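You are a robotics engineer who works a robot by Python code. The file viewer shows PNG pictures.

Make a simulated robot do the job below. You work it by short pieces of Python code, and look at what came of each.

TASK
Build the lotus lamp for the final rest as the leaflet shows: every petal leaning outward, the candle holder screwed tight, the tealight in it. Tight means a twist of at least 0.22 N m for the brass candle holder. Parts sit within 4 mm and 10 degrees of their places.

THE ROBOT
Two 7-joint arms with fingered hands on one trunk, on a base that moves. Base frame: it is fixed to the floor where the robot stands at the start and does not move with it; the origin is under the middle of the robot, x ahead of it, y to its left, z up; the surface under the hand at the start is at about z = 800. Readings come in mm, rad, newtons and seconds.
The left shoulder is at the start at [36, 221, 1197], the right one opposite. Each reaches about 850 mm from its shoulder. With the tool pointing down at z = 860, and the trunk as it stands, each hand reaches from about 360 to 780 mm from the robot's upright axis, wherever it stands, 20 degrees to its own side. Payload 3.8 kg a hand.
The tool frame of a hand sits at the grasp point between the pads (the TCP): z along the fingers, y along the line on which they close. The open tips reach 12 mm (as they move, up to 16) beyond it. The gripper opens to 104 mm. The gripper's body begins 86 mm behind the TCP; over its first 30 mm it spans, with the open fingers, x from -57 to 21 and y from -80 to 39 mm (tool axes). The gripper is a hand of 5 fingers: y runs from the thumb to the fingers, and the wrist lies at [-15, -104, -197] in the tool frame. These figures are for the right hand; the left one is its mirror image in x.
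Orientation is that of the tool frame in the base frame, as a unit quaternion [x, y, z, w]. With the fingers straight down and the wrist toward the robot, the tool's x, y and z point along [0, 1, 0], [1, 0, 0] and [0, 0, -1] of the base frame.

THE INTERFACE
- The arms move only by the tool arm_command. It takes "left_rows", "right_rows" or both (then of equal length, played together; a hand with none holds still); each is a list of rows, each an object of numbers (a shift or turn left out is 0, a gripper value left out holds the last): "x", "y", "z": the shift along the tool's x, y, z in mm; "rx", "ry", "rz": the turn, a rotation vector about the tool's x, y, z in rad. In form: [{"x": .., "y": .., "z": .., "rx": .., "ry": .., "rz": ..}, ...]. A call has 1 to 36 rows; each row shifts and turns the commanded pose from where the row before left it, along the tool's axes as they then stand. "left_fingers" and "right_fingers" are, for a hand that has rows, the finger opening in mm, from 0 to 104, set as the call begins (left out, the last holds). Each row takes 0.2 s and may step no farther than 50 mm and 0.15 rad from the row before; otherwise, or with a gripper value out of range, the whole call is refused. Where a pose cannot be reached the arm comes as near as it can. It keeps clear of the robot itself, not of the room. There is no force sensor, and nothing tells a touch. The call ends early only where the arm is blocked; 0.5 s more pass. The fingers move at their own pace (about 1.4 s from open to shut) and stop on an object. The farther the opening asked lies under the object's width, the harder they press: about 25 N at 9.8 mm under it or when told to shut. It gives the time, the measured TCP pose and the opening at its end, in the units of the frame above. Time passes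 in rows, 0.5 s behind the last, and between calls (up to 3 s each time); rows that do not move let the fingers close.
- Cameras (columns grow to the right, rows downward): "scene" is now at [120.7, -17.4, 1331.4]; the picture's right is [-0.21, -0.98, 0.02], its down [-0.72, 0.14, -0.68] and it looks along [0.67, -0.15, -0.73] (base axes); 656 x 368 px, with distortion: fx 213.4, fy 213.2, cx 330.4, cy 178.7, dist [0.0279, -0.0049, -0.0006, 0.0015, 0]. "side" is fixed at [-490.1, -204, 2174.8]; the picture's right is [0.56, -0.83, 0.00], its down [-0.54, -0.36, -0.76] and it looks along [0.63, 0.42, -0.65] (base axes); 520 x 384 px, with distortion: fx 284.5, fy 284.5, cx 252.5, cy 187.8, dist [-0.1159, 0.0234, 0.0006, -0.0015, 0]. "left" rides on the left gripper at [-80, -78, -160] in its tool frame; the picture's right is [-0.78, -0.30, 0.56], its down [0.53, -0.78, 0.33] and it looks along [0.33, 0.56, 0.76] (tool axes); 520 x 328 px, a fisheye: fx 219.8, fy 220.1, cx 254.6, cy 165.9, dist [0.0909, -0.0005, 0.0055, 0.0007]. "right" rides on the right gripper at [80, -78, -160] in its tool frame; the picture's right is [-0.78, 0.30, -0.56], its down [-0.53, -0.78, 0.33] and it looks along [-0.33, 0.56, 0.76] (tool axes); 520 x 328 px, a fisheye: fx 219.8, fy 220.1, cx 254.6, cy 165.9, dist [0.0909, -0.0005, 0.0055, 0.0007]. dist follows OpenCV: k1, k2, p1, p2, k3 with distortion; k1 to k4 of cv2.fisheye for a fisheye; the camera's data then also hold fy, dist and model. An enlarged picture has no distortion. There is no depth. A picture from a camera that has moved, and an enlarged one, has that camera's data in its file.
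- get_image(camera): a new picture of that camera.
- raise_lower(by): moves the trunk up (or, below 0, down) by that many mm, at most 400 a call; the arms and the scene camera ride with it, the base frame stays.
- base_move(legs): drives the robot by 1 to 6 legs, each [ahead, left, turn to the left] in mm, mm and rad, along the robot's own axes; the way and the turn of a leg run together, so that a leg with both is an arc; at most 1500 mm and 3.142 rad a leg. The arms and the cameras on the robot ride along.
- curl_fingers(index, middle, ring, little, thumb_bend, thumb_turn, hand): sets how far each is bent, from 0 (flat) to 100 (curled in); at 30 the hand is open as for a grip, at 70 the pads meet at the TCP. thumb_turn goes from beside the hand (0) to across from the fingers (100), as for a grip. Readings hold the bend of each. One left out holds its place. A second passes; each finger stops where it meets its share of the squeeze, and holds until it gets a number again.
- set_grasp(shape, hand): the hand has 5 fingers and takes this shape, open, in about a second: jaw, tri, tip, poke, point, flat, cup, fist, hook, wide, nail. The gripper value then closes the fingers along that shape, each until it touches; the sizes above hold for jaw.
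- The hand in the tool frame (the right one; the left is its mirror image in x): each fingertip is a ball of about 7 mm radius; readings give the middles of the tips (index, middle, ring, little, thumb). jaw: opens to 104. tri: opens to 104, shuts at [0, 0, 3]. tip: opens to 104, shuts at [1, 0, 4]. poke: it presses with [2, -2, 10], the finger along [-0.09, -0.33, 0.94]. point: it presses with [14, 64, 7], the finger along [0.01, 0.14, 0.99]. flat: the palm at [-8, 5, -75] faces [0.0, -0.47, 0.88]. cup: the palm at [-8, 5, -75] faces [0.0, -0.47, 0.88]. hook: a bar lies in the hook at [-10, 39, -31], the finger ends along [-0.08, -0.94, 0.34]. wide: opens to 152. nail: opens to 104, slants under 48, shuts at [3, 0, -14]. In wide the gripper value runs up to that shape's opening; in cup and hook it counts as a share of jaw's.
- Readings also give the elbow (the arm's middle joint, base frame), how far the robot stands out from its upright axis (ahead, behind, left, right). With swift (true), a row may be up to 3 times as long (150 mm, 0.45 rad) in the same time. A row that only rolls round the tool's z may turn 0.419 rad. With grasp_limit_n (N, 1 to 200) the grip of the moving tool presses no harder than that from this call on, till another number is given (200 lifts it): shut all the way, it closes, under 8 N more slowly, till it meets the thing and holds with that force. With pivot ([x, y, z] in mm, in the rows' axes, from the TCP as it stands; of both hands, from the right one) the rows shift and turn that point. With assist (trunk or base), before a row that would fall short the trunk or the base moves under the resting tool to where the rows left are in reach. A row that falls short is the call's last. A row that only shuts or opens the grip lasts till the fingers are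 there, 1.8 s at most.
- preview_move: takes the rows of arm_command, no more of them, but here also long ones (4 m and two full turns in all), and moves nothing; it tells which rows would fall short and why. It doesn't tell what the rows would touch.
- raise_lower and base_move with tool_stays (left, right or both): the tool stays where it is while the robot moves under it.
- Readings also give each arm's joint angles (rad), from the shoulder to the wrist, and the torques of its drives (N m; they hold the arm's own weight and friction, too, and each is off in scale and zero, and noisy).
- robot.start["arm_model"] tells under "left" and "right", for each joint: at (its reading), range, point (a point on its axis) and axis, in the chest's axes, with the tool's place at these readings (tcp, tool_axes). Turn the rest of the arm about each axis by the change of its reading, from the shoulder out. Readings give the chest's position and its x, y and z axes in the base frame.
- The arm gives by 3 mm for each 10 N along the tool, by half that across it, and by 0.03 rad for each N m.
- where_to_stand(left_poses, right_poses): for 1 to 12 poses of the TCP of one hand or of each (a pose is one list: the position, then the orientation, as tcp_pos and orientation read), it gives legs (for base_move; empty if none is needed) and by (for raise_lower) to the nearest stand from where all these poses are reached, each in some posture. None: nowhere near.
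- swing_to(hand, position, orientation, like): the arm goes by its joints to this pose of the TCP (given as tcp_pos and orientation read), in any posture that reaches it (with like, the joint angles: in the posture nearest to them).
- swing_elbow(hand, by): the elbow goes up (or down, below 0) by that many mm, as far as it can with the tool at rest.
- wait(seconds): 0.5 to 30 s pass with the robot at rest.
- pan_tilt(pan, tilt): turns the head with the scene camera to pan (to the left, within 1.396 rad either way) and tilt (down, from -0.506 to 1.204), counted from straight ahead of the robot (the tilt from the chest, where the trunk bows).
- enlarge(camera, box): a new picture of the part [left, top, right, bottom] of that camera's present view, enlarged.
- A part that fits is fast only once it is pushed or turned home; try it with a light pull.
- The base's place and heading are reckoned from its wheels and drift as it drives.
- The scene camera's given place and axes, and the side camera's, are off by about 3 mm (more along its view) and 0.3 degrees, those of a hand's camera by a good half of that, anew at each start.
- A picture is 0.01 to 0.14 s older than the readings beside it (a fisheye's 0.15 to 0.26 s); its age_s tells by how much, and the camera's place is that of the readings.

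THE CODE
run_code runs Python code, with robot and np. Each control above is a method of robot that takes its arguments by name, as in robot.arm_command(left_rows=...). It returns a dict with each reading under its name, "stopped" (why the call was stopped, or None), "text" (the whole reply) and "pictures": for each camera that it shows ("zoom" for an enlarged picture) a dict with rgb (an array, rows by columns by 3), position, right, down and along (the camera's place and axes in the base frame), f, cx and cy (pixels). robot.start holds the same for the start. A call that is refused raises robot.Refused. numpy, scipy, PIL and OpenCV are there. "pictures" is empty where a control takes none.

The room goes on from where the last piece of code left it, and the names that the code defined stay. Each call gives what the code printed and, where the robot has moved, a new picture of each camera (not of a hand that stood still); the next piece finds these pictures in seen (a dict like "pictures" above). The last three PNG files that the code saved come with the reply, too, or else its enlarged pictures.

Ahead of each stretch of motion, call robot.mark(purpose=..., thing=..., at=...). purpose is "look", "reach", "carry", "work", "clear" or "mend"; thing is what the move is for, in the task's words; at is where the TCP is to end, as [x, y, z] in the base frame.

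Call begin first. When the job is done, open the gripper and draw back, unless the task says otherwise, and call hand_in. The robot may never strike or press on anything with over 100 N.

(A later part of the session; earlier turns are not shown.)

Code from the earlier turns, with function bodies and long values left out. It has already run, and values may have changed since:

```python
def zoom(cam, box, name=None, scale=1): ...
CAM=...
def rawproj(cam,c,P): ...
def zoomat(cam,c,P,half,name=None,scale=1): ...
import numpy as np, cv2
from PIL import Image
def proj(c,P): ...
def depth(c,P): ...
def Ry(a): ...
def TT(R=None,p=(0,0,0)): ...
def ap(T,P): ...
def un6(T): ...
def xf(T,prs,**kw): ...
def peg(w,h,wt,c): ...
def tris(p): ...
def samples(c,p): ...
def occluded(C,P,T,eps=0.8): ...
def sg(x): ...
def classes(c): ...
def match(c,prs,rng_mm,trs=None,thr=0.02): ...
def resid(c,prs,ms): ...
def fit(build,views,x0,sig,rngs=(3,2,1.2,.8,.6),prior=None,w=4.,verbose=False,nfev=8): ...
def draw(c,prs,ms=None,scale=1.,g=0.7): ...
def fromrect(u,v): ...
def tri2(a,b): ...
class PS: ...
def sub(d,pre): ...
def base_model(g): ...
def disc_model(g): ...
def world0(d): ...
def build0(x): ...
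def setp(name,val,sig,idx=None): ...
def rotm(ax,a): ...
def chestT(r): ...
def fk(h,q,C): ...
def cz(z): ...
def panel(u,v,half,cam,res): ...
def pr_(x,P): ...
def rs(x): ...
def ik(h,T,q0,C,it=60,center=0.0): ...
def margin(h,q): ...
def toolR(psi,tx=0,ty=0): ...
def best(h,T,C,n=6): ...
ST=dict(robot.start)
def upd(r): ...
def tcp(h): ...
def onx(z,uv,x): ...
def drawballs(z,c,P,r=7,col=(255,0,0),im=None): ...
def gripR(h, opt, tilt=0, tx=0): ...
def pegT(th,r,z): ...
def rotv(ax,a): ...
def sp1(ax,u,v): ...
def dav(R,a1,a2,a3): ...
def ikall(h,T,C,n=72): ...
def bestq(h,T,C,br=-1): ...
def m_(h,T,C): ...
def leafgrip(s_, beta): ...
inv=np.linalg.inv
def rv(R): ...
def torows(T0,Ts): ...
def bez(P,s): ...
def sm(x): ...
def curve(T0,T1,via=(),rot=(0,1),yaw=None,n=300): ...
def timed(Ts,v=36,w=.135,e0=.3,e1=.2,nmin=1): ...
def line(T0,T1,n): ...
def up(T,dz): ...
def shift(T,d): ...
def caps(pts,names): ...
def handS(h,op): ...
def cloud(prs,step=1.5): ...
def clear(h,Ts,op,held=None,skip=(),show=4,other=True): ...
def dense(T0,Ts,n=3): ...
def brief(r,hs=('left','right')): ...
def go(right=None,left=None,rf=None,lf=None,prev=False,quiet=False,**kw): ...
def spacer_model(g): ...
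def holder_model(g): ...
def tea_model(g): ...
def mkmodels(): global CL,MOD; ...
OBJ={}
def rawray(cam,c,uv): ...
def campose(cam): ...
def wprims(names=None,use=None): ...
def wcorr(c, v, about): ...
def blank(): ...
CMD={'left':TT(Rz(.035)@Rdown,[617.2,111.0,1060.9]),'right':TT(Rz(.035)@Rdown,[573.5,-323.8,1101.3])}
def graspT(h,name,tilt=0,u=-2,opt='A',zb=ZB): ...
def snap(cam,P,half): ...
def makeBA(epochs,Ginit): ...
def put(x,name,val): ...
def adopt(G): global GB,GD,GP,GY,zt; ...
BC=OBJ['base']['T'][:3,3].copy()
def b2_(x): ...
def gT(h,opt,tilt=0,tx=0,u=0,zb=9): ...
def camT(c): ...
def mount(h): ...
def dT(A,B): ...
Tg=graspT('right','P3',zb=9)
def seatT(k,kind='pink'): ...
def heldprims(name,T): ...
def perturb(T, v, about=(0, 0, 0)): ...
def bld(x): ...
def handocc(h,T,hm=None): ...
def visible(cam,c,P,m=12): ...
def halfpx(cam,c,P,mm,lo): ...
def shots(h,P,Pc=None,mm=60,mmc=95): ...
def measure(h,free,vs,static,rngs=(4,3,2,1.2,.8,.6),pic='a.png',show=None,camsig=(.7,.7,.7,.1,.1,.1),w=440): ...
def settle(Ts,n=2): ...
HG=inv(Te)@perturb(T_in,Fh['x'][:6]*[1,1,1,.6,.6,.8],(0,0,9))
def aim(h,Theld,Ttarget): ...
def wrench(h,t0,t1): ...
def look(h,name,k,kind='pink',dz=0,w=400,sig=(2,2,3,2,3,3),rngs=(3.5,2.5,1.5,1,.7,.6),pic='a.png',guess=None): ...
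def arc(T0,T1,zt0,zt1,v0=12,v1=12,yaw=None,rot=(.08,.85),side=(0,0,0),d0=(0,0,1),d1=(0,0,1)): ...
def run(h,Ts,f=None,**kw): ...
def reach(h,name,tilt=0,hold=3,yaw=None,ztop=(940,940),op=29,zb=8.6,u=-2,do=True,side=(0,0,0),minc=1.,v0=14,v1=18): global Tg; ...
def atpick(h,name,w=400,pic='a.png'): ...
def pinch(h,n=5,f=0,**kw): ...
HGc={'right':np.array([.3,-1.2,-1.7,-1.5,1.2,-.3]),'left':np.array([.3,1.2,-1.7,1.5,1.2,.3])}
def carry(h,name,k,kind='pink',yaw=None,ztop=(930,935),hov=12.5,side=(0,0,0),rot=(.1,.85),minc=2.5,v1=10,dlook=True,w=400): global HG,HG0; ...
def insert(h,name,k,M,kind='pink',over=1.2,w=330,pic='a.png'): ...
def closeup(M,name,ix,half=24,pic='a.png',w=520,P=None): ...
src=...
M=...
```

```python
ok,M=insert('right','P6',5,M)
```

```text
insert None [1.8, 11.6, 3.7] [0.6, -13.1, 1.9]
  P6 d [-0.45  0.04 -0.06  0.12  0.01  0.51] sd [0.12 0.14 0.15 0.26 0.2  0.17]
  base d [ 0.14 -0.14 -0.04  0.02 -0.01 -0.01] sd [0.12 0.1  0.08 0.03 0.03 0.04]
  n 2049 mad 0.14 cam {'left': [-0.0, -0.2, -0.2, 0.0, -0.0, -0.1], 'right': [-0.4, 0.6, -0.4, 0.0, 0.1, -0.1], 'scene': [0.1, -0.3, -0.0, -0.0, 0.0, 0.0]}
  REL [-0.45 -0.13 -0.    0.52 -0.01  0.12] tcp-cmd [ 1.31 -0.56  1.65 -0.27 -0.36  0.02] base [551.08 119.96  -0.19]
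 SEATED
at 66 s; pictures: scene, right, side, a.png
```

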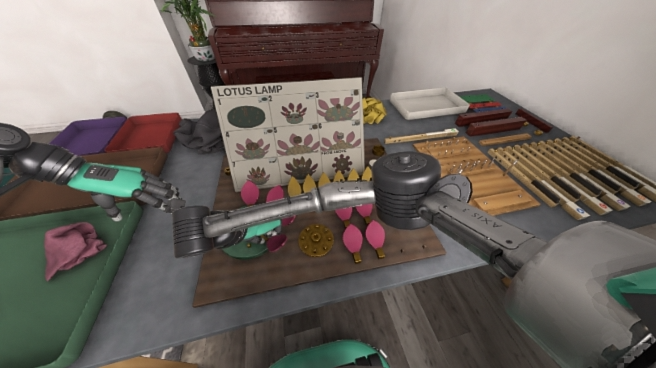

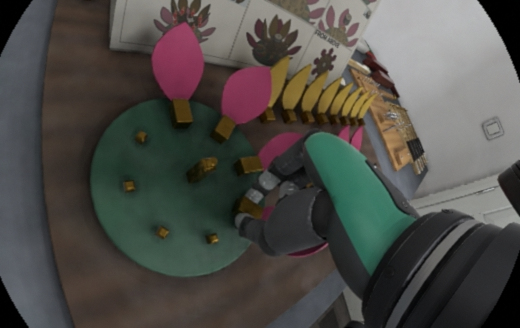

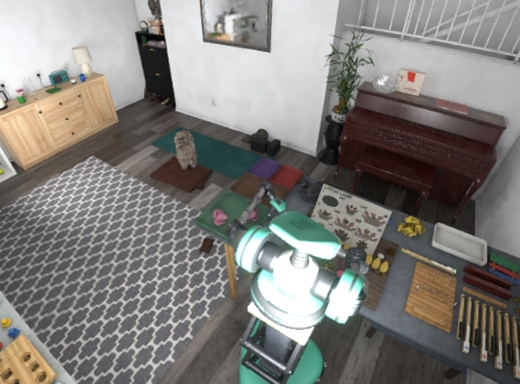

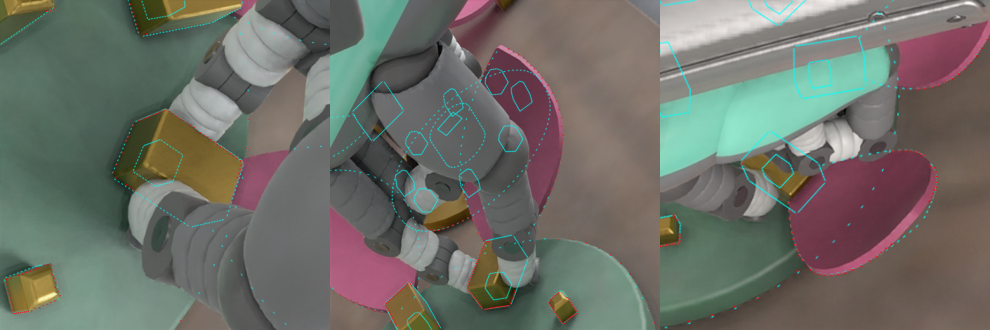

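```python
c0=CMD['right']; Tp=TT(toolR(80),[520,-345,935])
pr=timed(arc(c0,Tp,950,960,14,0,yaw=125,rot=(.08,.9)),e0=.25,e1=.25); cl=clear('right',dense(c0,pr),29); print(len(pr),cl); pr=[c0]*3+pr
if run('right',pr,prev=True) and cl[0][0]>2:
    robot.mark(purpose='clear',thing='pink petal',at=Tp[:3,3].round().tolist()); run('right',pr,29)
    robot.mark(purpose='reach',thing='pink petal',at=graspT('left','P0')[:3,3].round().tolist())
    r=upd(robot.set_grasp(shape='tip',hand='left')); print(r['left_fingertips'])
    vs=shots('left',BC+[0,0,20],BC,mm=110)
    M=measure('left',{'base':(OBJ['base']['T'],[.5,.5,.1,.03,.03,.4],(0,0,0),['P3','P2','P7','P6'])},vs,['disc','Y0','Y1','Y2','P0','P4'],show=[1,len(vs)-1]); print(dT(M['tcp'],CMD['left']))
```

```text
22 [(4.2, 'base', 'thumb', 'row0'), (6.1, 'P7', 'index', 'row0'), (7.2, 'P6', 'index', 'row0'), (20.2, 'table', 'thumb', 'row0')]
preview 25 rows: every row is in reach
t 72.5 stopped None
 right [519.5, -346.1, 935.3] op 30.3 q [ 1.61  1.46 -1.69  1.73  2.17 -1.17 -1.31] elbow [ 195. -511. 1191.] ["right joints allow a turn about the tool's z of: [3.665, -2.094]"]
  right off by [-0.5 -1.1  0.3] [-0.01 -0.11  0.02]
[[-0.9, 57.9, 3.5], [9.3, -3.7, -45.7], [25.7, -6.9, -51.8], [37.6, -9.3, -57.0], [0.4, -59.0, 2.4]]
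  base d [ 0.22  0.18 -0.05 -0.01 -0.01  0.05] sd [0.07 0.06 0.06 0.02 0.02 0.03]
  n 4175 mad 0.17 cam {'left': [-0.2, 0.3, -0.7, 0.0, 0.0, -0.0], 'right': [-0.5, 0.7, -0.3, 0.0, 0.1, -0.0], 'scene': [0.7, -0.0, -0.4, 0.0, -0.0, 0.0]}
[-1.7  -1.12  0.9  -0.38  0.13 -0.15]
at 73 s; pictures: scene, right, side, a.png
```

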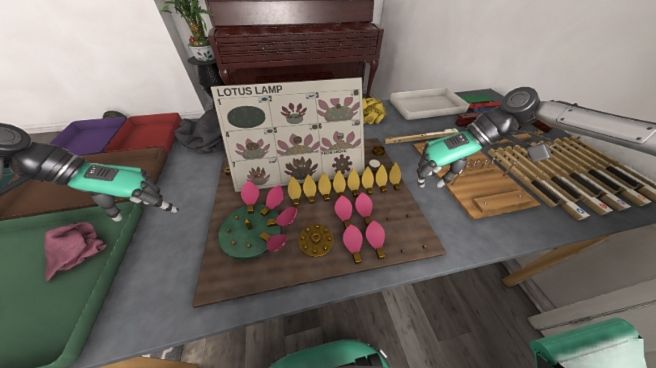

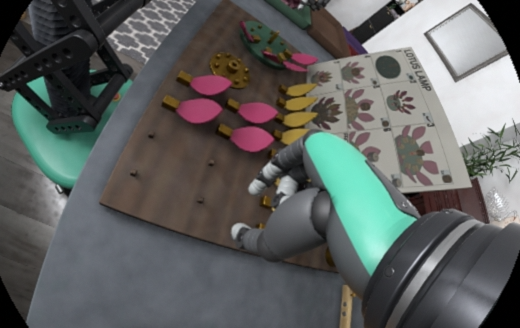

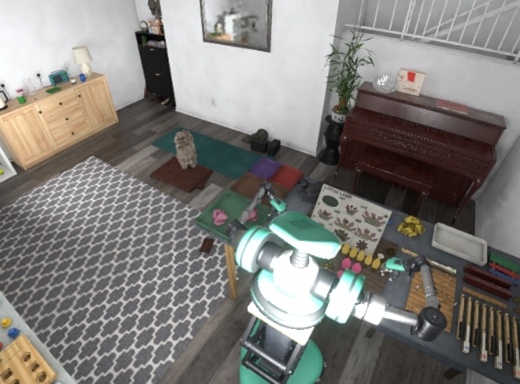

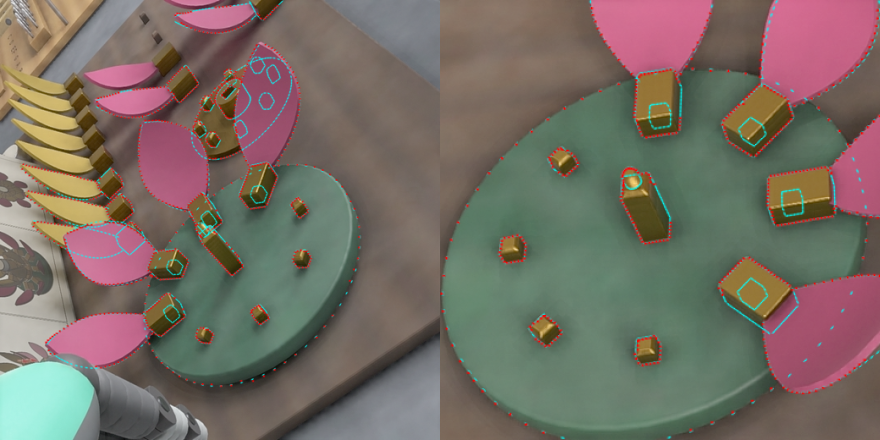

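```python
for n in ('base','P3','P2','P7','P6'): OBJ[n]['T']=M[n]
CMD['left']=shift(CMD['left'],[-1,-.9,.6])
def reach(h,name,tilt=0,hold=3,yaw=None,ztop=(940,940),op=29,zb=8.2,u=-2,do=True,side=(0,0,0),minc=.5,v0=14,v1=18,tail=0,e0=.25,rot=(.08,.85)):
    global Tg
    Tg=graspT(h,name,tilt,u=u,zb=zb); c0=CMD[h]; pr=timed(arc(c0,Tg,*ztop,v0,v1,yaw,rot,side=side),e0=e0,e1=.15)
    cl=clear(h,dense(c0,pr),op,show=5); print(len(pr),cl)
    pr=settle([c0]*hold+pr,tail)
    if not run(h,pr,prev=True) or cl[0][0]<minc or not do: print('NOT RUN'); return False
    robot.mark(purpose='reach',thing=OBJ[name]['m']+' petal',at=Tg[:3,3].round().tolist())
    run(h,pr,op); return True
if reach('left','P0',hold=0,ztop=(950,950),v0=1,tail=1): M=atpick('left','P0',w=330)
```

```text
19 [(1.0, 'table', 'index', 'row56'), (7.8, 'P0', 'index', 'row56'), (12.5, 'P1', 'ring', 'row56'), (40.2, 'disc', 'thumb', 'row56'), (40.9, 'P6', 'thumb', 'row34')]
preview 20 rows: every row is in reach
t 77.8 stopped None
 left [418.4, -133.6, 824.2] op 28.7 q [ 0.59  0.21 -1.05  1.82  0.83 -1.27 -0.43] elbow [287. 258. 950.] ["left joints allow a turn about the tool's z of: [2.618, -1.745]"]
  left off by [0.33 1.05 2.53] [-0.11  0.   -0.08]
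  P0 d [ 0.    0.22 -0.04 -0.03  0.03 -0.19] sd [0.09 0.08 0.09 0.18 0.16 0.26]
  n 664 mad 0.12 cam {'left': [0.2, -1.5, -0.4, 0.0, -0.1, -0.3], 'right': [0.2, 0.2, -0.1, -0.0, 0.0, 0.0], 'scene': [-0.0, -0.2, -0.7, -0.0, -0.0, -0.0]}
  tcp-cmd [ 0.04 -0.35  2.37 -0.39  0.06  0.15] foot in tool [ 1.97 -0.67 13.81]
at 78 s; pictures: scene, left, side, a.png
```

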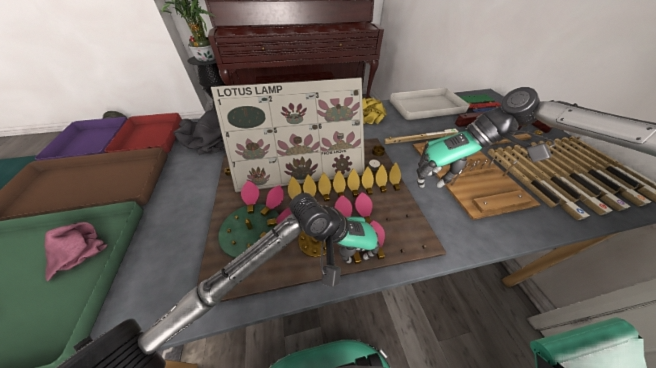

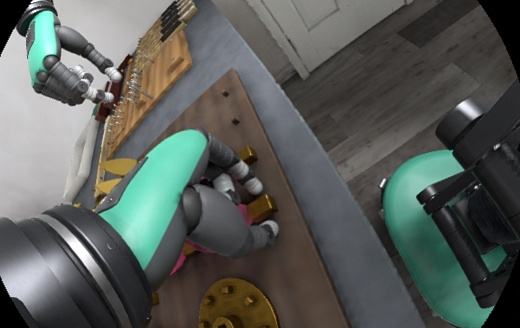

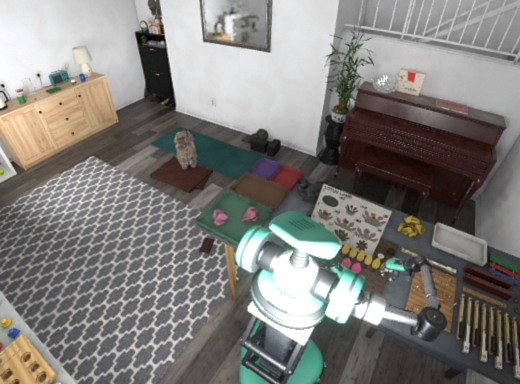

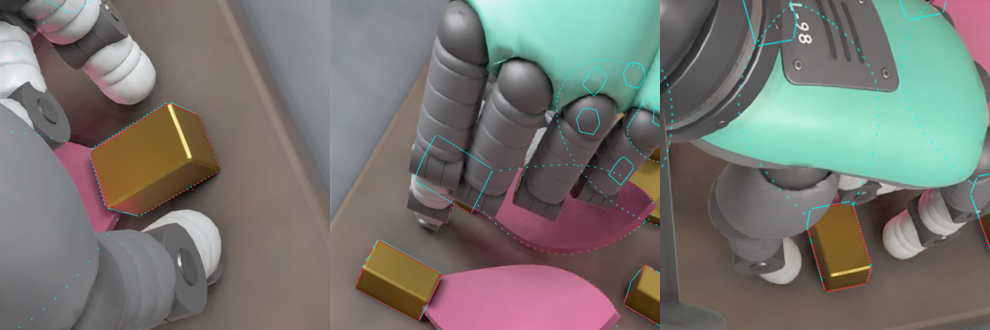

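```python
CMD['left']=CMD['left']; r=run('left',[up(CMD['left'],2)]*6,0,quiet=True,grasp_limit_n=10); print(r['left_opening'],r['left_fingertips'])
HGc['left']=np.array([-.5,0,-.5,1.,1.2,0.]); HGc['right']=np.array([-.8,.3,-.5,-1.2,1.5,0.])
M=carry('left','P0',1,hov=13)
```

```text
9.4 [[-1.4, 13.1, 3.4], [8.9, -4.2, -51.1], [25.2, -6.5, -59.5], [35.6, -8.3, -65.2], [0.3, -12.9, 3.3]]
17 [(4.2, 'base', 'held', 'row44'), (10.1, 'table', 'held', 'row0'), (11.1, 'base', 'index', 'row44'), (11.8, 'P1', 'held', 'row0')]
preview 19 rows: every row is in reach
t 83.3 stopped None
 left [590.7, 159.3, 853.3] op 6.8 q [ 0.43  0.69 -0.45  1.88  0.92 -1.18 -0.24] elbow [238. 396. 984.] ["left joints allow a turn about the tool's z of: [2.967, -2.269]"]
  left off by [ 0.01 -0.15  0.31] [-0.11 -0.11  0.16]
  [-0.8, 12.0, 5.1] [0.3, -12.9, 3.3]
  P0 d [ 0.12 -0.4  -0.07 -0.22  0.94 -0.42] sd [0.12 0.13 0.13 0.43 0.3  0.19]
  base d [ 0.09 -0.04 -0.06 -0.01  0.01 -0.03] sd [0.11 0.07 0.08 0.02 0.03 0.04]
  n 2836 mad 0.17 cam {'left': [-0.8, -0.7, -1.6, 0.0, -0.1, 0.0], 'right': [-0.0, 0.2, 0.2, 0.0, 0.1, -0.0], 'scene': [0.5, -0.2, -0.4, 0.0, -0.0, 0.0]}
  REL [-0.07 -0.31 13.01 -0.4   0.93 -0.22] tcp-cmd [-0.23 -0.69  0.87 -0.24 -0.22  0.08] base [551.39 120.1   -0.16]
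  in-hand [-0.4 -0.4 -0.6  0.8  2.1 -0.4]
at 83 s; pictures: scene, left, side, a.png
```

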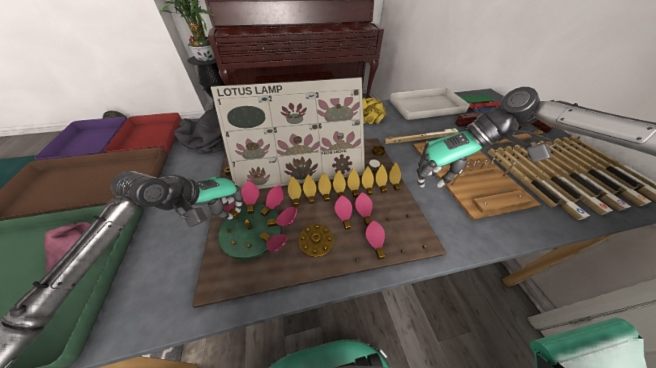

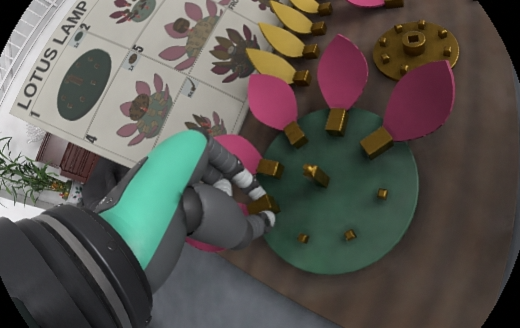

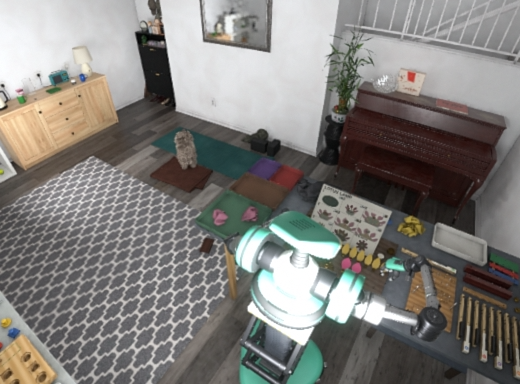

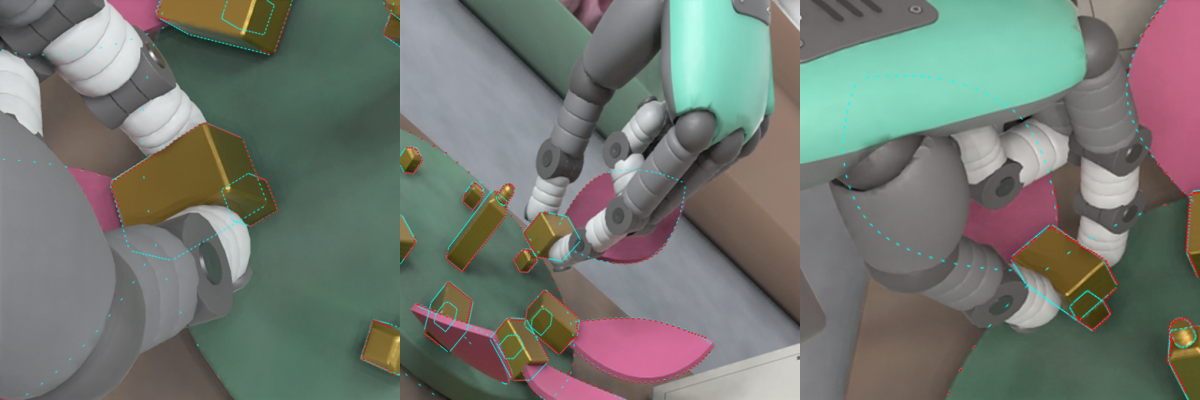

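```python
ok,M=insert('left','P0',1,M,pic='b.png',w=260)
HGc['left']=np.array([-.4,-.3,-.6,.8,2,-.3])
if ok and reach('left','P1',zb=10.1):
    pinch('left',6); M=carry('left','P1',2,hov=12.5,w=330)
```

```text
insert None [-1.3, 10.9, 5.1] [0.3, -12.9, 3.3]
  P0 d [ 0.16 -0.36 -0.06 -0.09 -0.22 -0.28] sd [0.12 0.12 0.12 0.37 0.31 0.17]
  base d [-0.05  0.08 -0.   -0.01  0.    0.01] sd [0.11 0.07 0.07 0.02 0.03 0.04]
  n 2722 mad 0.15 cam {'left': [0.4, -0.8, -0.4, 0.0, 0.1, 0.0], 'right': [0.2, 0.1, -0.0, -0.0, 0.0, -0.0], 'scene': [0.3, -0.2, -0.5, 0.0, 0.0, 0.0]}
  REL [ 0.16 -0.47 -0.05 -0.28 -0.23 -0.08] tcp-cmd [ 0.14 -0.81  1.98 -0.34  0.01  0.2 ] base [551.34 120.18  -0.15]
 SEATED
17 [(2.9, 'table', 'index', 'row50'), (5.3, 'base', 'thumb', 'row0'), (6.4, 'P3', 'index', 'row0'), (7.5, 'P0', 'index', 'row0'), (7.8, 'P1', 'index', 'row48')]
preview 20 rows: every row is in reach
t 90.2 stopped None
 left [418.0, -195.3, 824.3] op 29.4 q [ 0.68  0.04 -1.13  1.64  0.79 -1.24 -0.37] elbow [310. 206. 958.] ["left joints allow a turn about the tool's z of: [1.396, -1.222]"]
  left off by [ 0.31 -0.68  0.73] [ 0.23 -0.   -0.13]
 pinch None 9.7 [-1.2, 11.1, 4.1] [-0.1, -14.6, 3.1]
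21 [(3.7, 'base', 'held', 'row56'), (9.9, 'table', 'held', 'row0'), (10.5, 'base', 'index', 'row56'), (13.7, 'table', 'index', 'row0')]
preview 23 rows: every row is in reach
t 97.4 stopped None
 left [551.4, 175.6, 851.9] op 9.4 q [ 0.24  0.64 -0.48  2.16  0.22 -1.43  0.68] elbow [200. 385. 963.] ["left joints allow a turn about the tool's z of: [3.84, -1.396]"]
  left off by [ 0.26 -0.06 -0.53] [ 0.28 -0.08  0.01]
  [-1.2, 11.1, 4.1] [-0.1, -14.6, 3.1]
  P1 d [-0.6   0.67 -0.58  2.55 -0.45 -0.7 ] sd [0.13 0.17 0.14 0.61 0.36 0.36]
  base d [ 0.02 -0.16  0.   -0.01 -0.01 -0.08] sd [0.11 0.09 0.08 0.02 0.03 0.04]
  n 2788 mad 0.16 cam {'left': [0.1, 0.1, 0.1, 0.0, -0.0, 0.0], 'right': [0.2, 0.5, 0.4, 0.1, 0.0, -0.0], 'scene': [0.1, -0.1, -0.1, -0.0, 0.0, 0.0]}
  REL [-0.37  1.19 11.94 -0.63 -0.44  2.56] tcp-cmd [ 0.86 -0.58 -0.36  0.13 -0.11 -0.07] base [551.36 120.02  -0.23]
  in-hand [-1.   0.4 -1.1  3.3  1.6 -1. ]
at 97 s; pictures: scene, left, side, b.png, a.png
```

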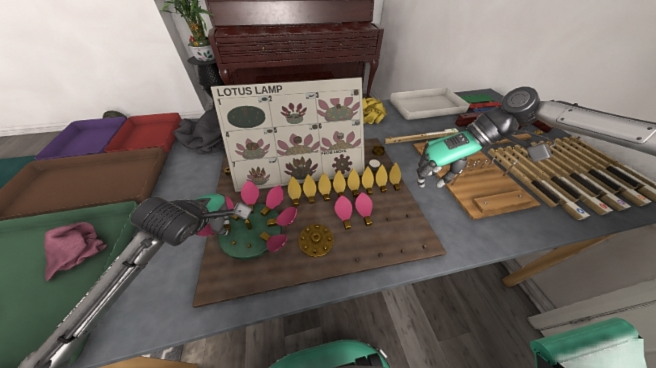

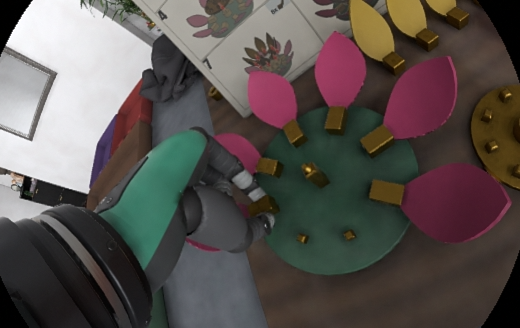

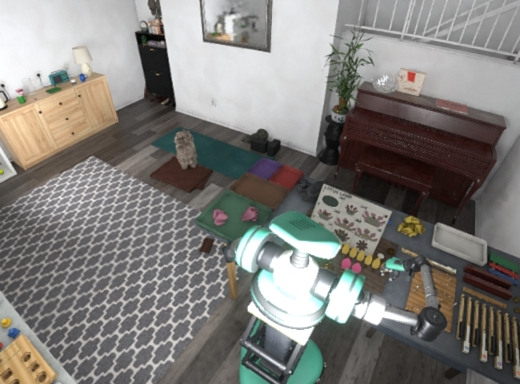

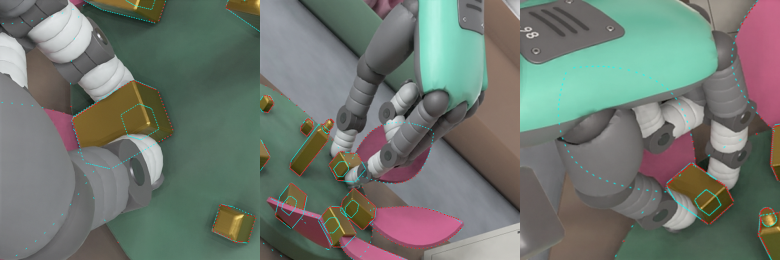

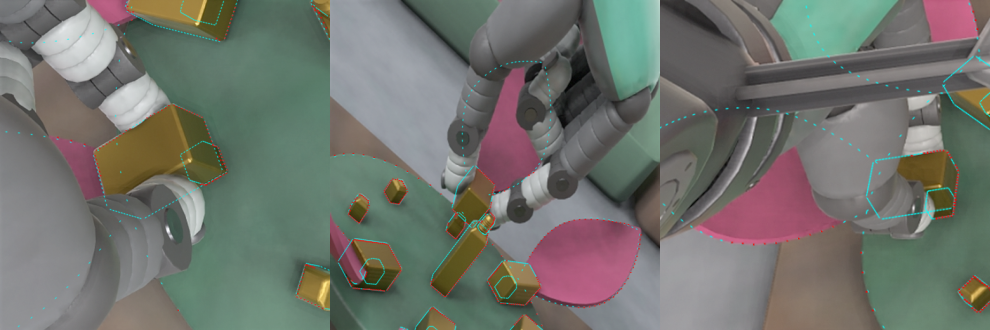

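```python
ok,M=insert('left','P1',2,M,pic='b.png',w=260)
HGc['left']=np.array([-.7,0,-.8,2,1.8,-.6])
if ok and reach('left','P5',zb=10.1):
    pinch('left',6); M=carry('left','P5',3,hov=12.5,w=330)
```

```text
insert None [-1.2, 11.1, 4.1] [0.8, -14.1, 1.9]
  P1 d [-0.23  0.31  0.37 -0.89  0.2  -0.78] sd [0.12 0.15 0.13 0.76 0.38 0.37]
  base d [-0.07  0.04  0.04 -0.01 -0.01  0.03] sd [0.1  0.08 0.08 0.02 0.03 0.03]
  n 2678 mad 0.16 cam {'left': [-1.0, 0.4, 0.2, 0.0, -0.1, -0.0], 'right': [0.4, 0.3, 0.8, 0.1, 0.0, -0.0], 'scene': [0.3, -0.0, -0.3, -0.0, 0.0, 0.1]}
  REL [-0.3   0.07  0.35 -0.81  0.18 -0.88] tcp-cmd [ 0.62 -0.9   1.29  0.04 -0.09  0.21] base [551.29 120.05  -0.2 ]
 SEATED
19 [(2.9, 'table', 'index', 'row56'), (4.9, 'base', 'thumb', 'row0'), (7.4, 'P1', 'thumb', 'row0'), (7.6, 'P0', 'index', 'row0'), (7.8, 'P5', 'index', 'row54')]
preview 22 rows: every row is in reach
t 104.7 stopped None
 left [511.9, -195.4, 824.7] op 27.3 q [ 0.89 -0.03 -1.11  1.29  1.03 -1.14 -0.57] elbow [ 350.  189. 1003.] ["left joints allow a turn about the tool's z of: [0.873, -1.571]"]
  left off by [-0.77 -0.23  1.13] [-0.11  0.   -0.04]
 pinch None 12.5 [-0.7, 11.6, 4.0] [0.4, -13.6, 1.9]
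26 [(3.7, 'base', 'held', 'row71'), (9.7, 'table', 'held', 'row0'), (10.9, 'base', 'thumb', 'row71'), (12.5, 'P4', 'held', 'row0')]
preview 28 rows: every row is in reach
t 112.7 stopped None
 left [511.4, 160.0, 852.9] op 11.5 q [ 0.1   0.07 -0.46  2.12 -0.61 -1.84  1.  ] elbow [165. 227. 907.] ["left joints allow a turn about the tool's z of: [4.887, -0.524]"]
  left off by [-0.48  0.47  0.18] [ 0.18  0.03 -0.06]
  [-0.7, 11.6, 4.0] [-1.5, -13.6, 3.0]
  P5 d [-3.3   1.65  1.72  0.09  3.48  1.33] sd [0.6  0.7  1.19 0.76 1.11 0.58]
  base d [ 0.03  0.07 -0.   -0.   -0.01 -0.01] sd [0.16 0.11 0.1  0.03 0.03 0.06]
  n 1217 mad 0.16 cam {'left': [0.5, -0.6, 0.4, 0.0, -0.0, 0.0], 'scene': [0.2, -0.2, -0.7, 0.0, 0.0, -0.0]}
  REL [-3.87  1.76 14.24  1.34  3.47  0.13] tcp-cmd [ 1.38 -0.42 -0.52  0.09 -0.08 -0.03] base [551.32 120.13  -0.22]
  in-hand [-3.9  1.6  1.1  2.1  5.3  0.8]
at 113 s; pictures: scene, left, side, b.png, a.png
```

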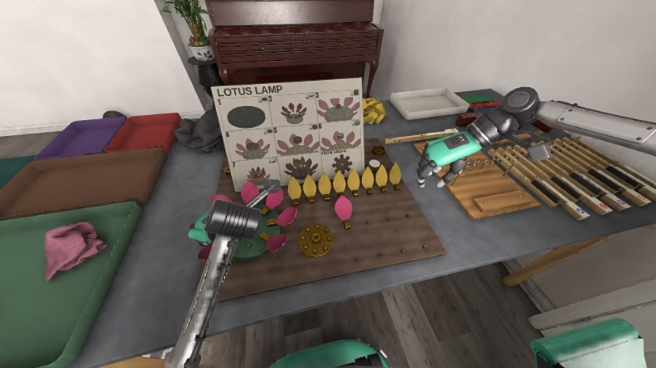

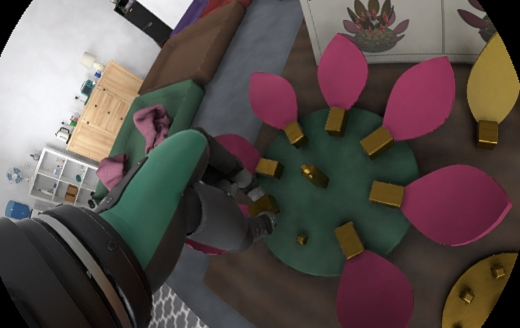

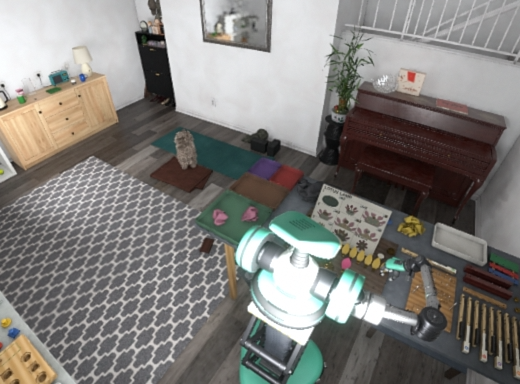

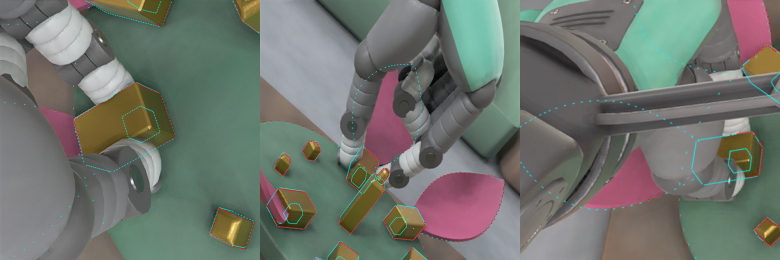

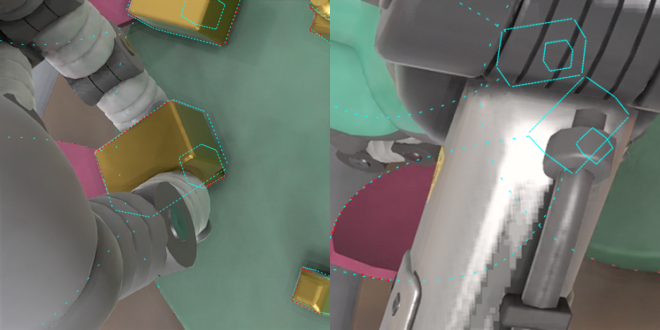

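```python
c=campose('right'); S=seatT(3); print(rawproj('right',c,[ap(S,[0,0,20]),ap(S,[60,0,50]),BC]))
def look2(h,name,k,kind,vs,guess,sig=(1.2,1.2,1.2,2.5,2.5,2.5),rngs=(3,2.5,1.5,1,.7,.6),pic=None,w=400):
    on=[n for n in OBJ if OBJ[n].get('on')and n!=name]; st=[n for n in OBJ if n not in on and n!=name and n!='leaflet' and np.linalg.norm(OBJ[n]['T'][:2,3]-BC[:2])<260]
    M=measure(h,{name:(guess,sig,(0,0,9),[]),'base':(OBJ['base']['T'],[.5,.5,.1,.03,.03,.4],(0,0,0),on)},vs,st,rngs=rngs,w=w,pic=pic)
    for n in on+['base']: OBJ[n]['T']=M[n]
    M['rel']=un6(inv(seatT(k,kind))@M[name]); print('  REL',M['rel'].round(2),'tcp-cmd',dT(M['tcp'],CMD[h])); return M
vs=shots('left',ap(S,[25,0,30]),BC); print([(v['cam'],round(v['f'])) for v in vs])
uv=rawproj('right',c,ap(S,[15,0,25]))[0]
vr=zoom('right',[uv[0]-30,max(0,uv[1]-22),uv[0]+30,uv[1]+38]); vr2=zoomat('right',c,BC,32); print(vr['f'],vr2['f'])
vs2=vs+[vr,vr2]
M=look2('left','P5',3,'pink',vs2,M['tcp']@HG)
closeup(M,'P5',[0,len(vs2)-2],half=30)
```

```text
[[261.765  20.391]
 [257.486  -3.612]
 [267.699  41.836]]
[('left', 1362), ('left', 621), ('left', 434), ('scene', 1811), ('scene', 1218)]
1555.0 1362.5
  P5 d [-0.71  1.45  0.72  1.22  1.62  2.56] sd [0.18 0.2  0.17 0.44 0.3  0.28]
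  base d [-0.   -0.03 -0.   -0.   -0.01 -0.05] sd [0.12 0.1  0.08 0.03 0.03 0.05]
  n 2201 mad 0.17 cam {'left': [0.4, -0.7, 0.2, 0.0, -0.0, 0.1], 'right': [0.1, -0.0, 0.0, 0.0, 0.0, -0.0], 'scene': [0.2, -0.2, -0.7, 0.0, 0.0, -0.0]}
  REL [-2.24  1.05 12.71  2.6   1.57  1.14] tcp-cmd [ 1.34 -0.5  -0.32  0.07 -0.04 -0.07]
at 113 s; pictures: a.png
```

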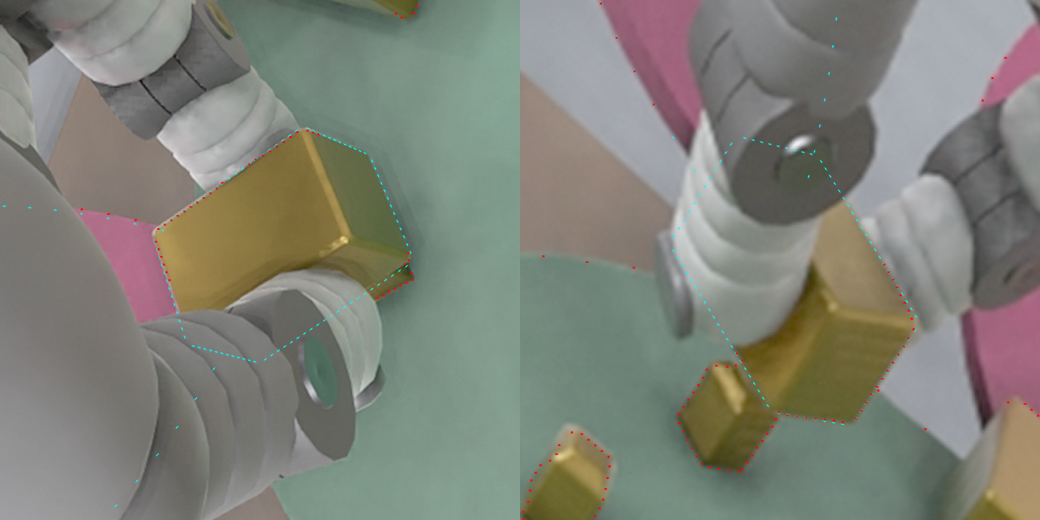

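```python
def zoomat(cam,c,P,half,name=None,scale=1):
    uv=rawproj(cam,c,P)[0]; C=CAM[cam]
    hx,hy=(half*656/373,half) if cam=='scene' else (half,half)
    u=np.clip(uv[0],hx,C['W']-hx); v=np.clip(uv[1],hy,C['H']-hy)
    return zoom(cam,[u-hx,v-hy,u+hx,v+hy],name,scale)
def visible(cam,c,P,m=-5):
    uv=rawproj(cam,c,P)[0]; C=CAM[cam]; return depth(c,P)>30 and m<uv[0]<C['W']-m and m<uv[1]<C['H']-m
ok,M=insert('left','P5',3,M,w=330)
```

```text
insert None [-0.7, 11.6, 4.0] [-0.1, -14.7, 2.9]
  P5 d [ 0.15  0.7   0.91 -1.38  2.25 -2.2 ] sd [0.18 0.2  0.17 0.36 0.27 0.3 ]
  base d [ 0.05 -0.02 -0.02  0.   -0.01 -0.03] sd [0.13 0.1  0.08 0.03 0.03 0.05]
  n 2257 mad 0.18 cam {'left': [0.2, -0.8, -0.2, 0.0, -0.0, 0.1], 'right': [0.3, 0.6, -0.4, 0.0, 0.0, -0.0], 'scene': [-0.1, 0.1, -0.4, 0.0, 0.0, -0.0]}
  REL [-0.15  0.55  0.94 -2.19  2.21 -1.41] tcp-cmd [ 0.94 -1.38  1.88 -0.11 -0.04  0.01] base [551.37 120.08  -0.3 ]
 NOT SEATED
at 114 s; pictures: scene, left, side, a.png
```

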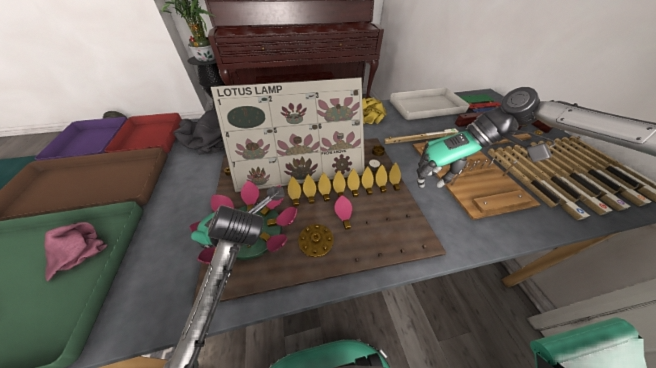

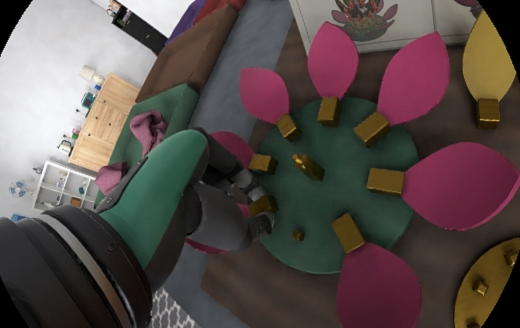

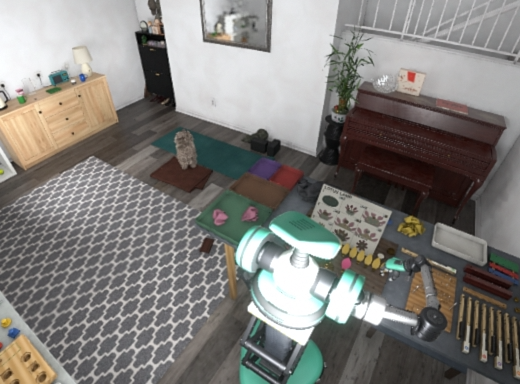

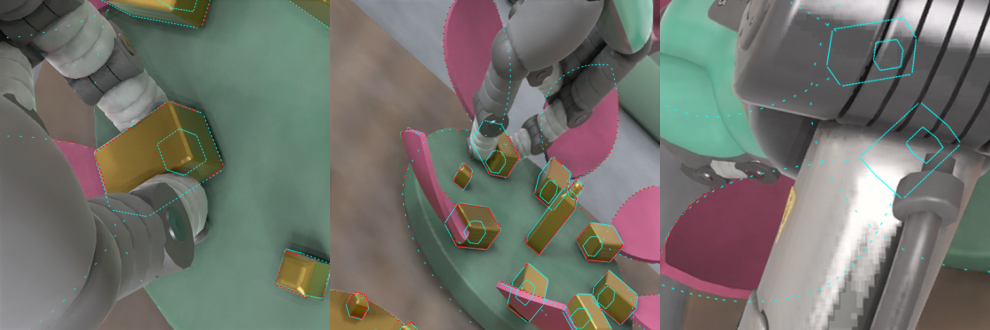

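```python
OBJ['P5']['T']=seatT(3); OBJ['P5']['on']=True; OBJ['P5']['k']=3
def chain(h,segs,per=8):
    Ts=[]
    for s in segs: Ts+=[s[i] for i in np.linspace(0,len(s)-1,per+1).round().astype(int)[1:]]
    return Ts
for tl in (0,12,22):
    Tg_=graspT('left','P4',tl,zb=10.3); HG_=inv(Tg_)@OBJ['P4']['T']; Te_=seatT(4)@inv(HG_)
    s1=arc(CMD['left'],Tg_,940,940,14,18,-135); s2=arc(Tg_,Te_,930,935,12,20,180)
    m,q_=bestq('left',Te_,chestT(ST)); print(tl,round(m,2),q_,fk('left',q_,chestT(ST))[1][3].round() if q_ is not None else '')
    run('left',chain('left',[s1,s2],12),prev=True)
```

```text
0 0.04 [ 1.416  0.456 -1.772  1.803  1.167 -1.964  2.961] [ 400.  323. 1124.]
preview 24 rows: every row is in reach
12 0.22 [ 1.901  0.169 -2.336  1.641  1.809 -1.526  2.781] [ 423.  249. 1246.]
preview 24 rows: every row is in reach
22 0.31 [ 1.795  0.184 -2.255  1.481  1.844 -1.671  2.596] [ 426.  252. 1217.]
preview 24 rows: every row is in reach
at 114 s; pictures: scene, side
```

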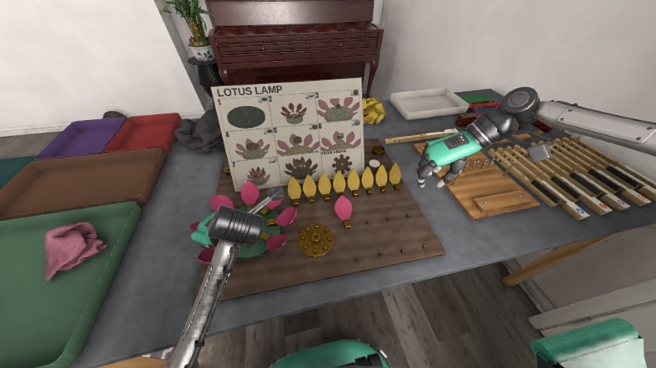

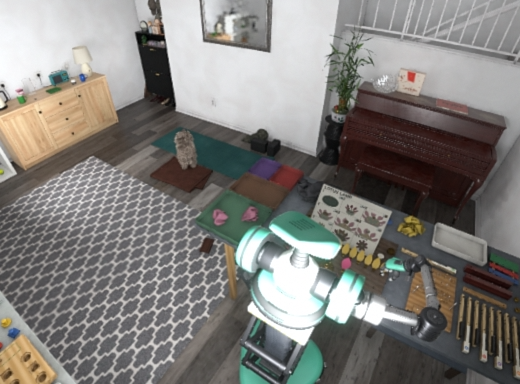

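```python
HGc['left']=np.array([-1,.3,-.6,2,2,0])
if reach('left','P4',tilt=18,zb=10.4,yaw=-135):
    pinch('left',6); M=atpick('left','P4',w=300,pic='b.png'); M=carry('left','P4',4,hov=12.5,yaw=180,w=400)
```

```text
24 [(3.2, 'table', 'index', 'row71'), (4.4, 'base', 'thumb', 'row0'), (7.1, 'P1', 'index', 'row0'), (7.1, 'P5', 'thumb', 'row0'), (7.8, 'P4', 'index', 'row69')]
preview 27 rows: every row is in reach
t 121.0 stopped None
 left [512.1, -135.1, 823.7] op 32.7 q [ 0.64  0.18 -1.02  1.71  0.65 -1.13 -0.61] elbow [302. 248. 958.] ["left joints allow a turn about the tool's z of: [2.094, -1.222]"]
  left off by [-0.04  0.23 -0.01] [-0.12  0.06 -0.32]
 pinch None 8.9 [-1.6, 11.3, 4.7] [0.2, -13.2, 3.0]
  P4 d [ 0.08  0.03 -0.05  0.08  0.16 -1.27] sd [0.11 0.1  0.09 0.19 0.16 0.2 ]
  n 587 mad 0.09 cam {'left': [0.5, -0.7, -0.7, -0.1, -0.0, -0.1], 'right': [0.1, -0.2, 0.2, -0.0, 0.1, -0.1], 'scene': [0.2, -0.2, 0.2, -0.0, 0.0, 0.0]}
  tcp-cmd [-1.   -0.57  1.23 -0.5  -0.11 -0.2 ] foot in tool [-0.71 -0.75 15.26]
31 [(3.7, 'base', 'held', 'row86'), (9.9, 'table', 'held', 'row0'), (10.8, 'base', 'thumb', 'row86'), (14.1, 'table', 'index', 'row0')]
preview 33 rows: every row is in reach
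t 131.0 stopped None
 left [496.2, 121.6, 851.7] op 8.3 q [ 1.77  0.22 -2.18  1.52  1.77 -1.75  2.66] elbow [ 428.  262. 1211.] ["left joints allow a turn about the tool's z of: [5.411, -0.698]"]
  left off by [-0.09  1.1  -0.94] [-0.08  0.   -0.23]
  [-0.8, 11.0, 5.6] [0.2, -13.2, 3.0]
  P4 d [-0.93  0.23 -1.49  0.7   5.07 -1.79] sd [0.14 0.11 0.12 0.2  0.17 0.14]
  base d [0.12 0.04 0.03 0.02 0.01 0.  ] sd [0.12 0.09 0.08 0.02 0.03 0.04]
  n 2750 mad 0.17 cam {'left': [-0.3, -1.0, -0.8, -0.1, -0.0, 0.1], 'right': [0.1, 0.5, -0.8, -0.0, 0.1, -0.1], 'scene': [-0.2, 0.2, -0.2, 0.0, 0.0, -0.0]}
  REL [-1.6   0.39 11.01 -1.77  5.09  0.64] tcp-cmd [ 2.85  0.17 -0.27 -0.08  0.1  -0.18] base [551.49 120.12  -0.29]
  in-hand [-2.   0.6 -2.   2.7  7.1 -1.7]
at 131 s; pictures: scene, left, side, b.png, a.png
```

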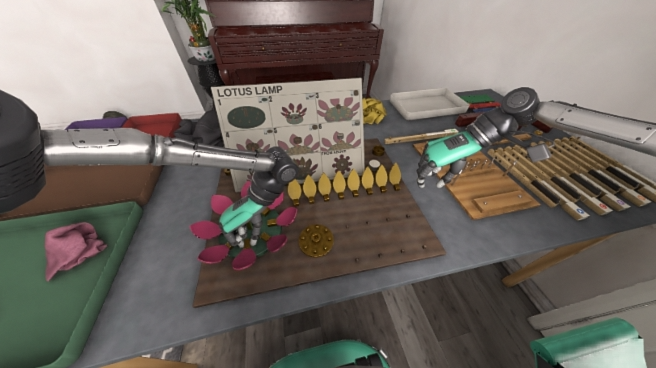

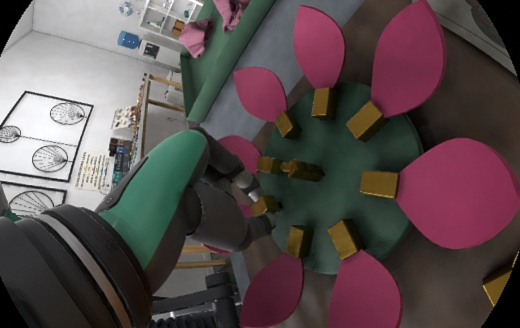

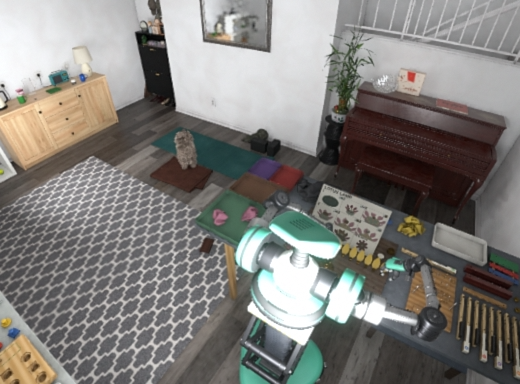

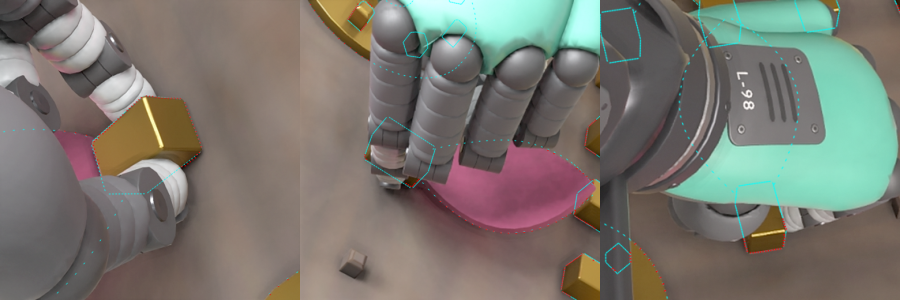

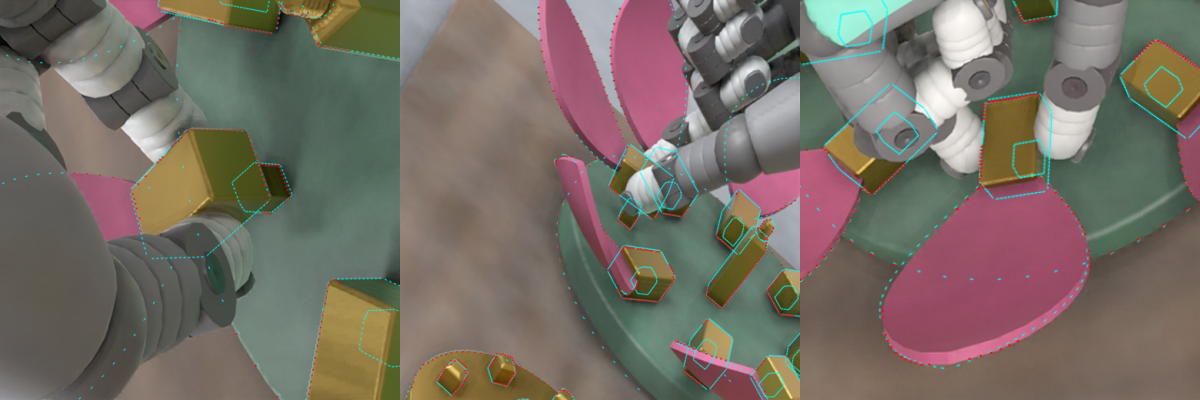

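```python
B=aim('left',M['P4'],seatT(4)); print(clear('left',[B],10,skip=('P4',)))
ok,M=insert('left','P4',4,M,w=330)
```

```text
[(3.3, 'base', 'thumb', 'row0'), (4.7, 'P6', 'thumb', 'row0'), (7.8, 'P5', 'index', 'row0'), (20.8, 'table', 'thumb', 'row0')]
 insert None [-0.8, 11.0, 5.6] [0.2, -13.2, 3.0]
  P4 d [ 0.59  0.57  0.22  0.45 -0.08  0.58] sd [0.13 0.11 0.1  0.18 0.12 0.13]
  base d [-0.01  0.02  0.02  0.02 -0.01  0.01] sd [0.12 0.09 0.08 0.02 0.03 0.04]
  n 2708 mad 0.17 cam {'left': [-0.1, -1.1, -1.3, -0.0, -0.0, 0.2], 'right': [0.3, 0.7, -0.8, 0.0, 0.1, -0.1], 'scene': [-0.1, 0.0, -0.4, 0.0, 0.0, -0.0]}
  REL [ 0.6   0.65  0.2   0.58 -0.09  0.46] tcp-cmd [ 2.44 -0.75  0.9  -0.36 -0.08 -0.14] base [551.48 120.14  -0.29]
 SEATED
at 133 s; pictures: scene, left, side, a.png
```

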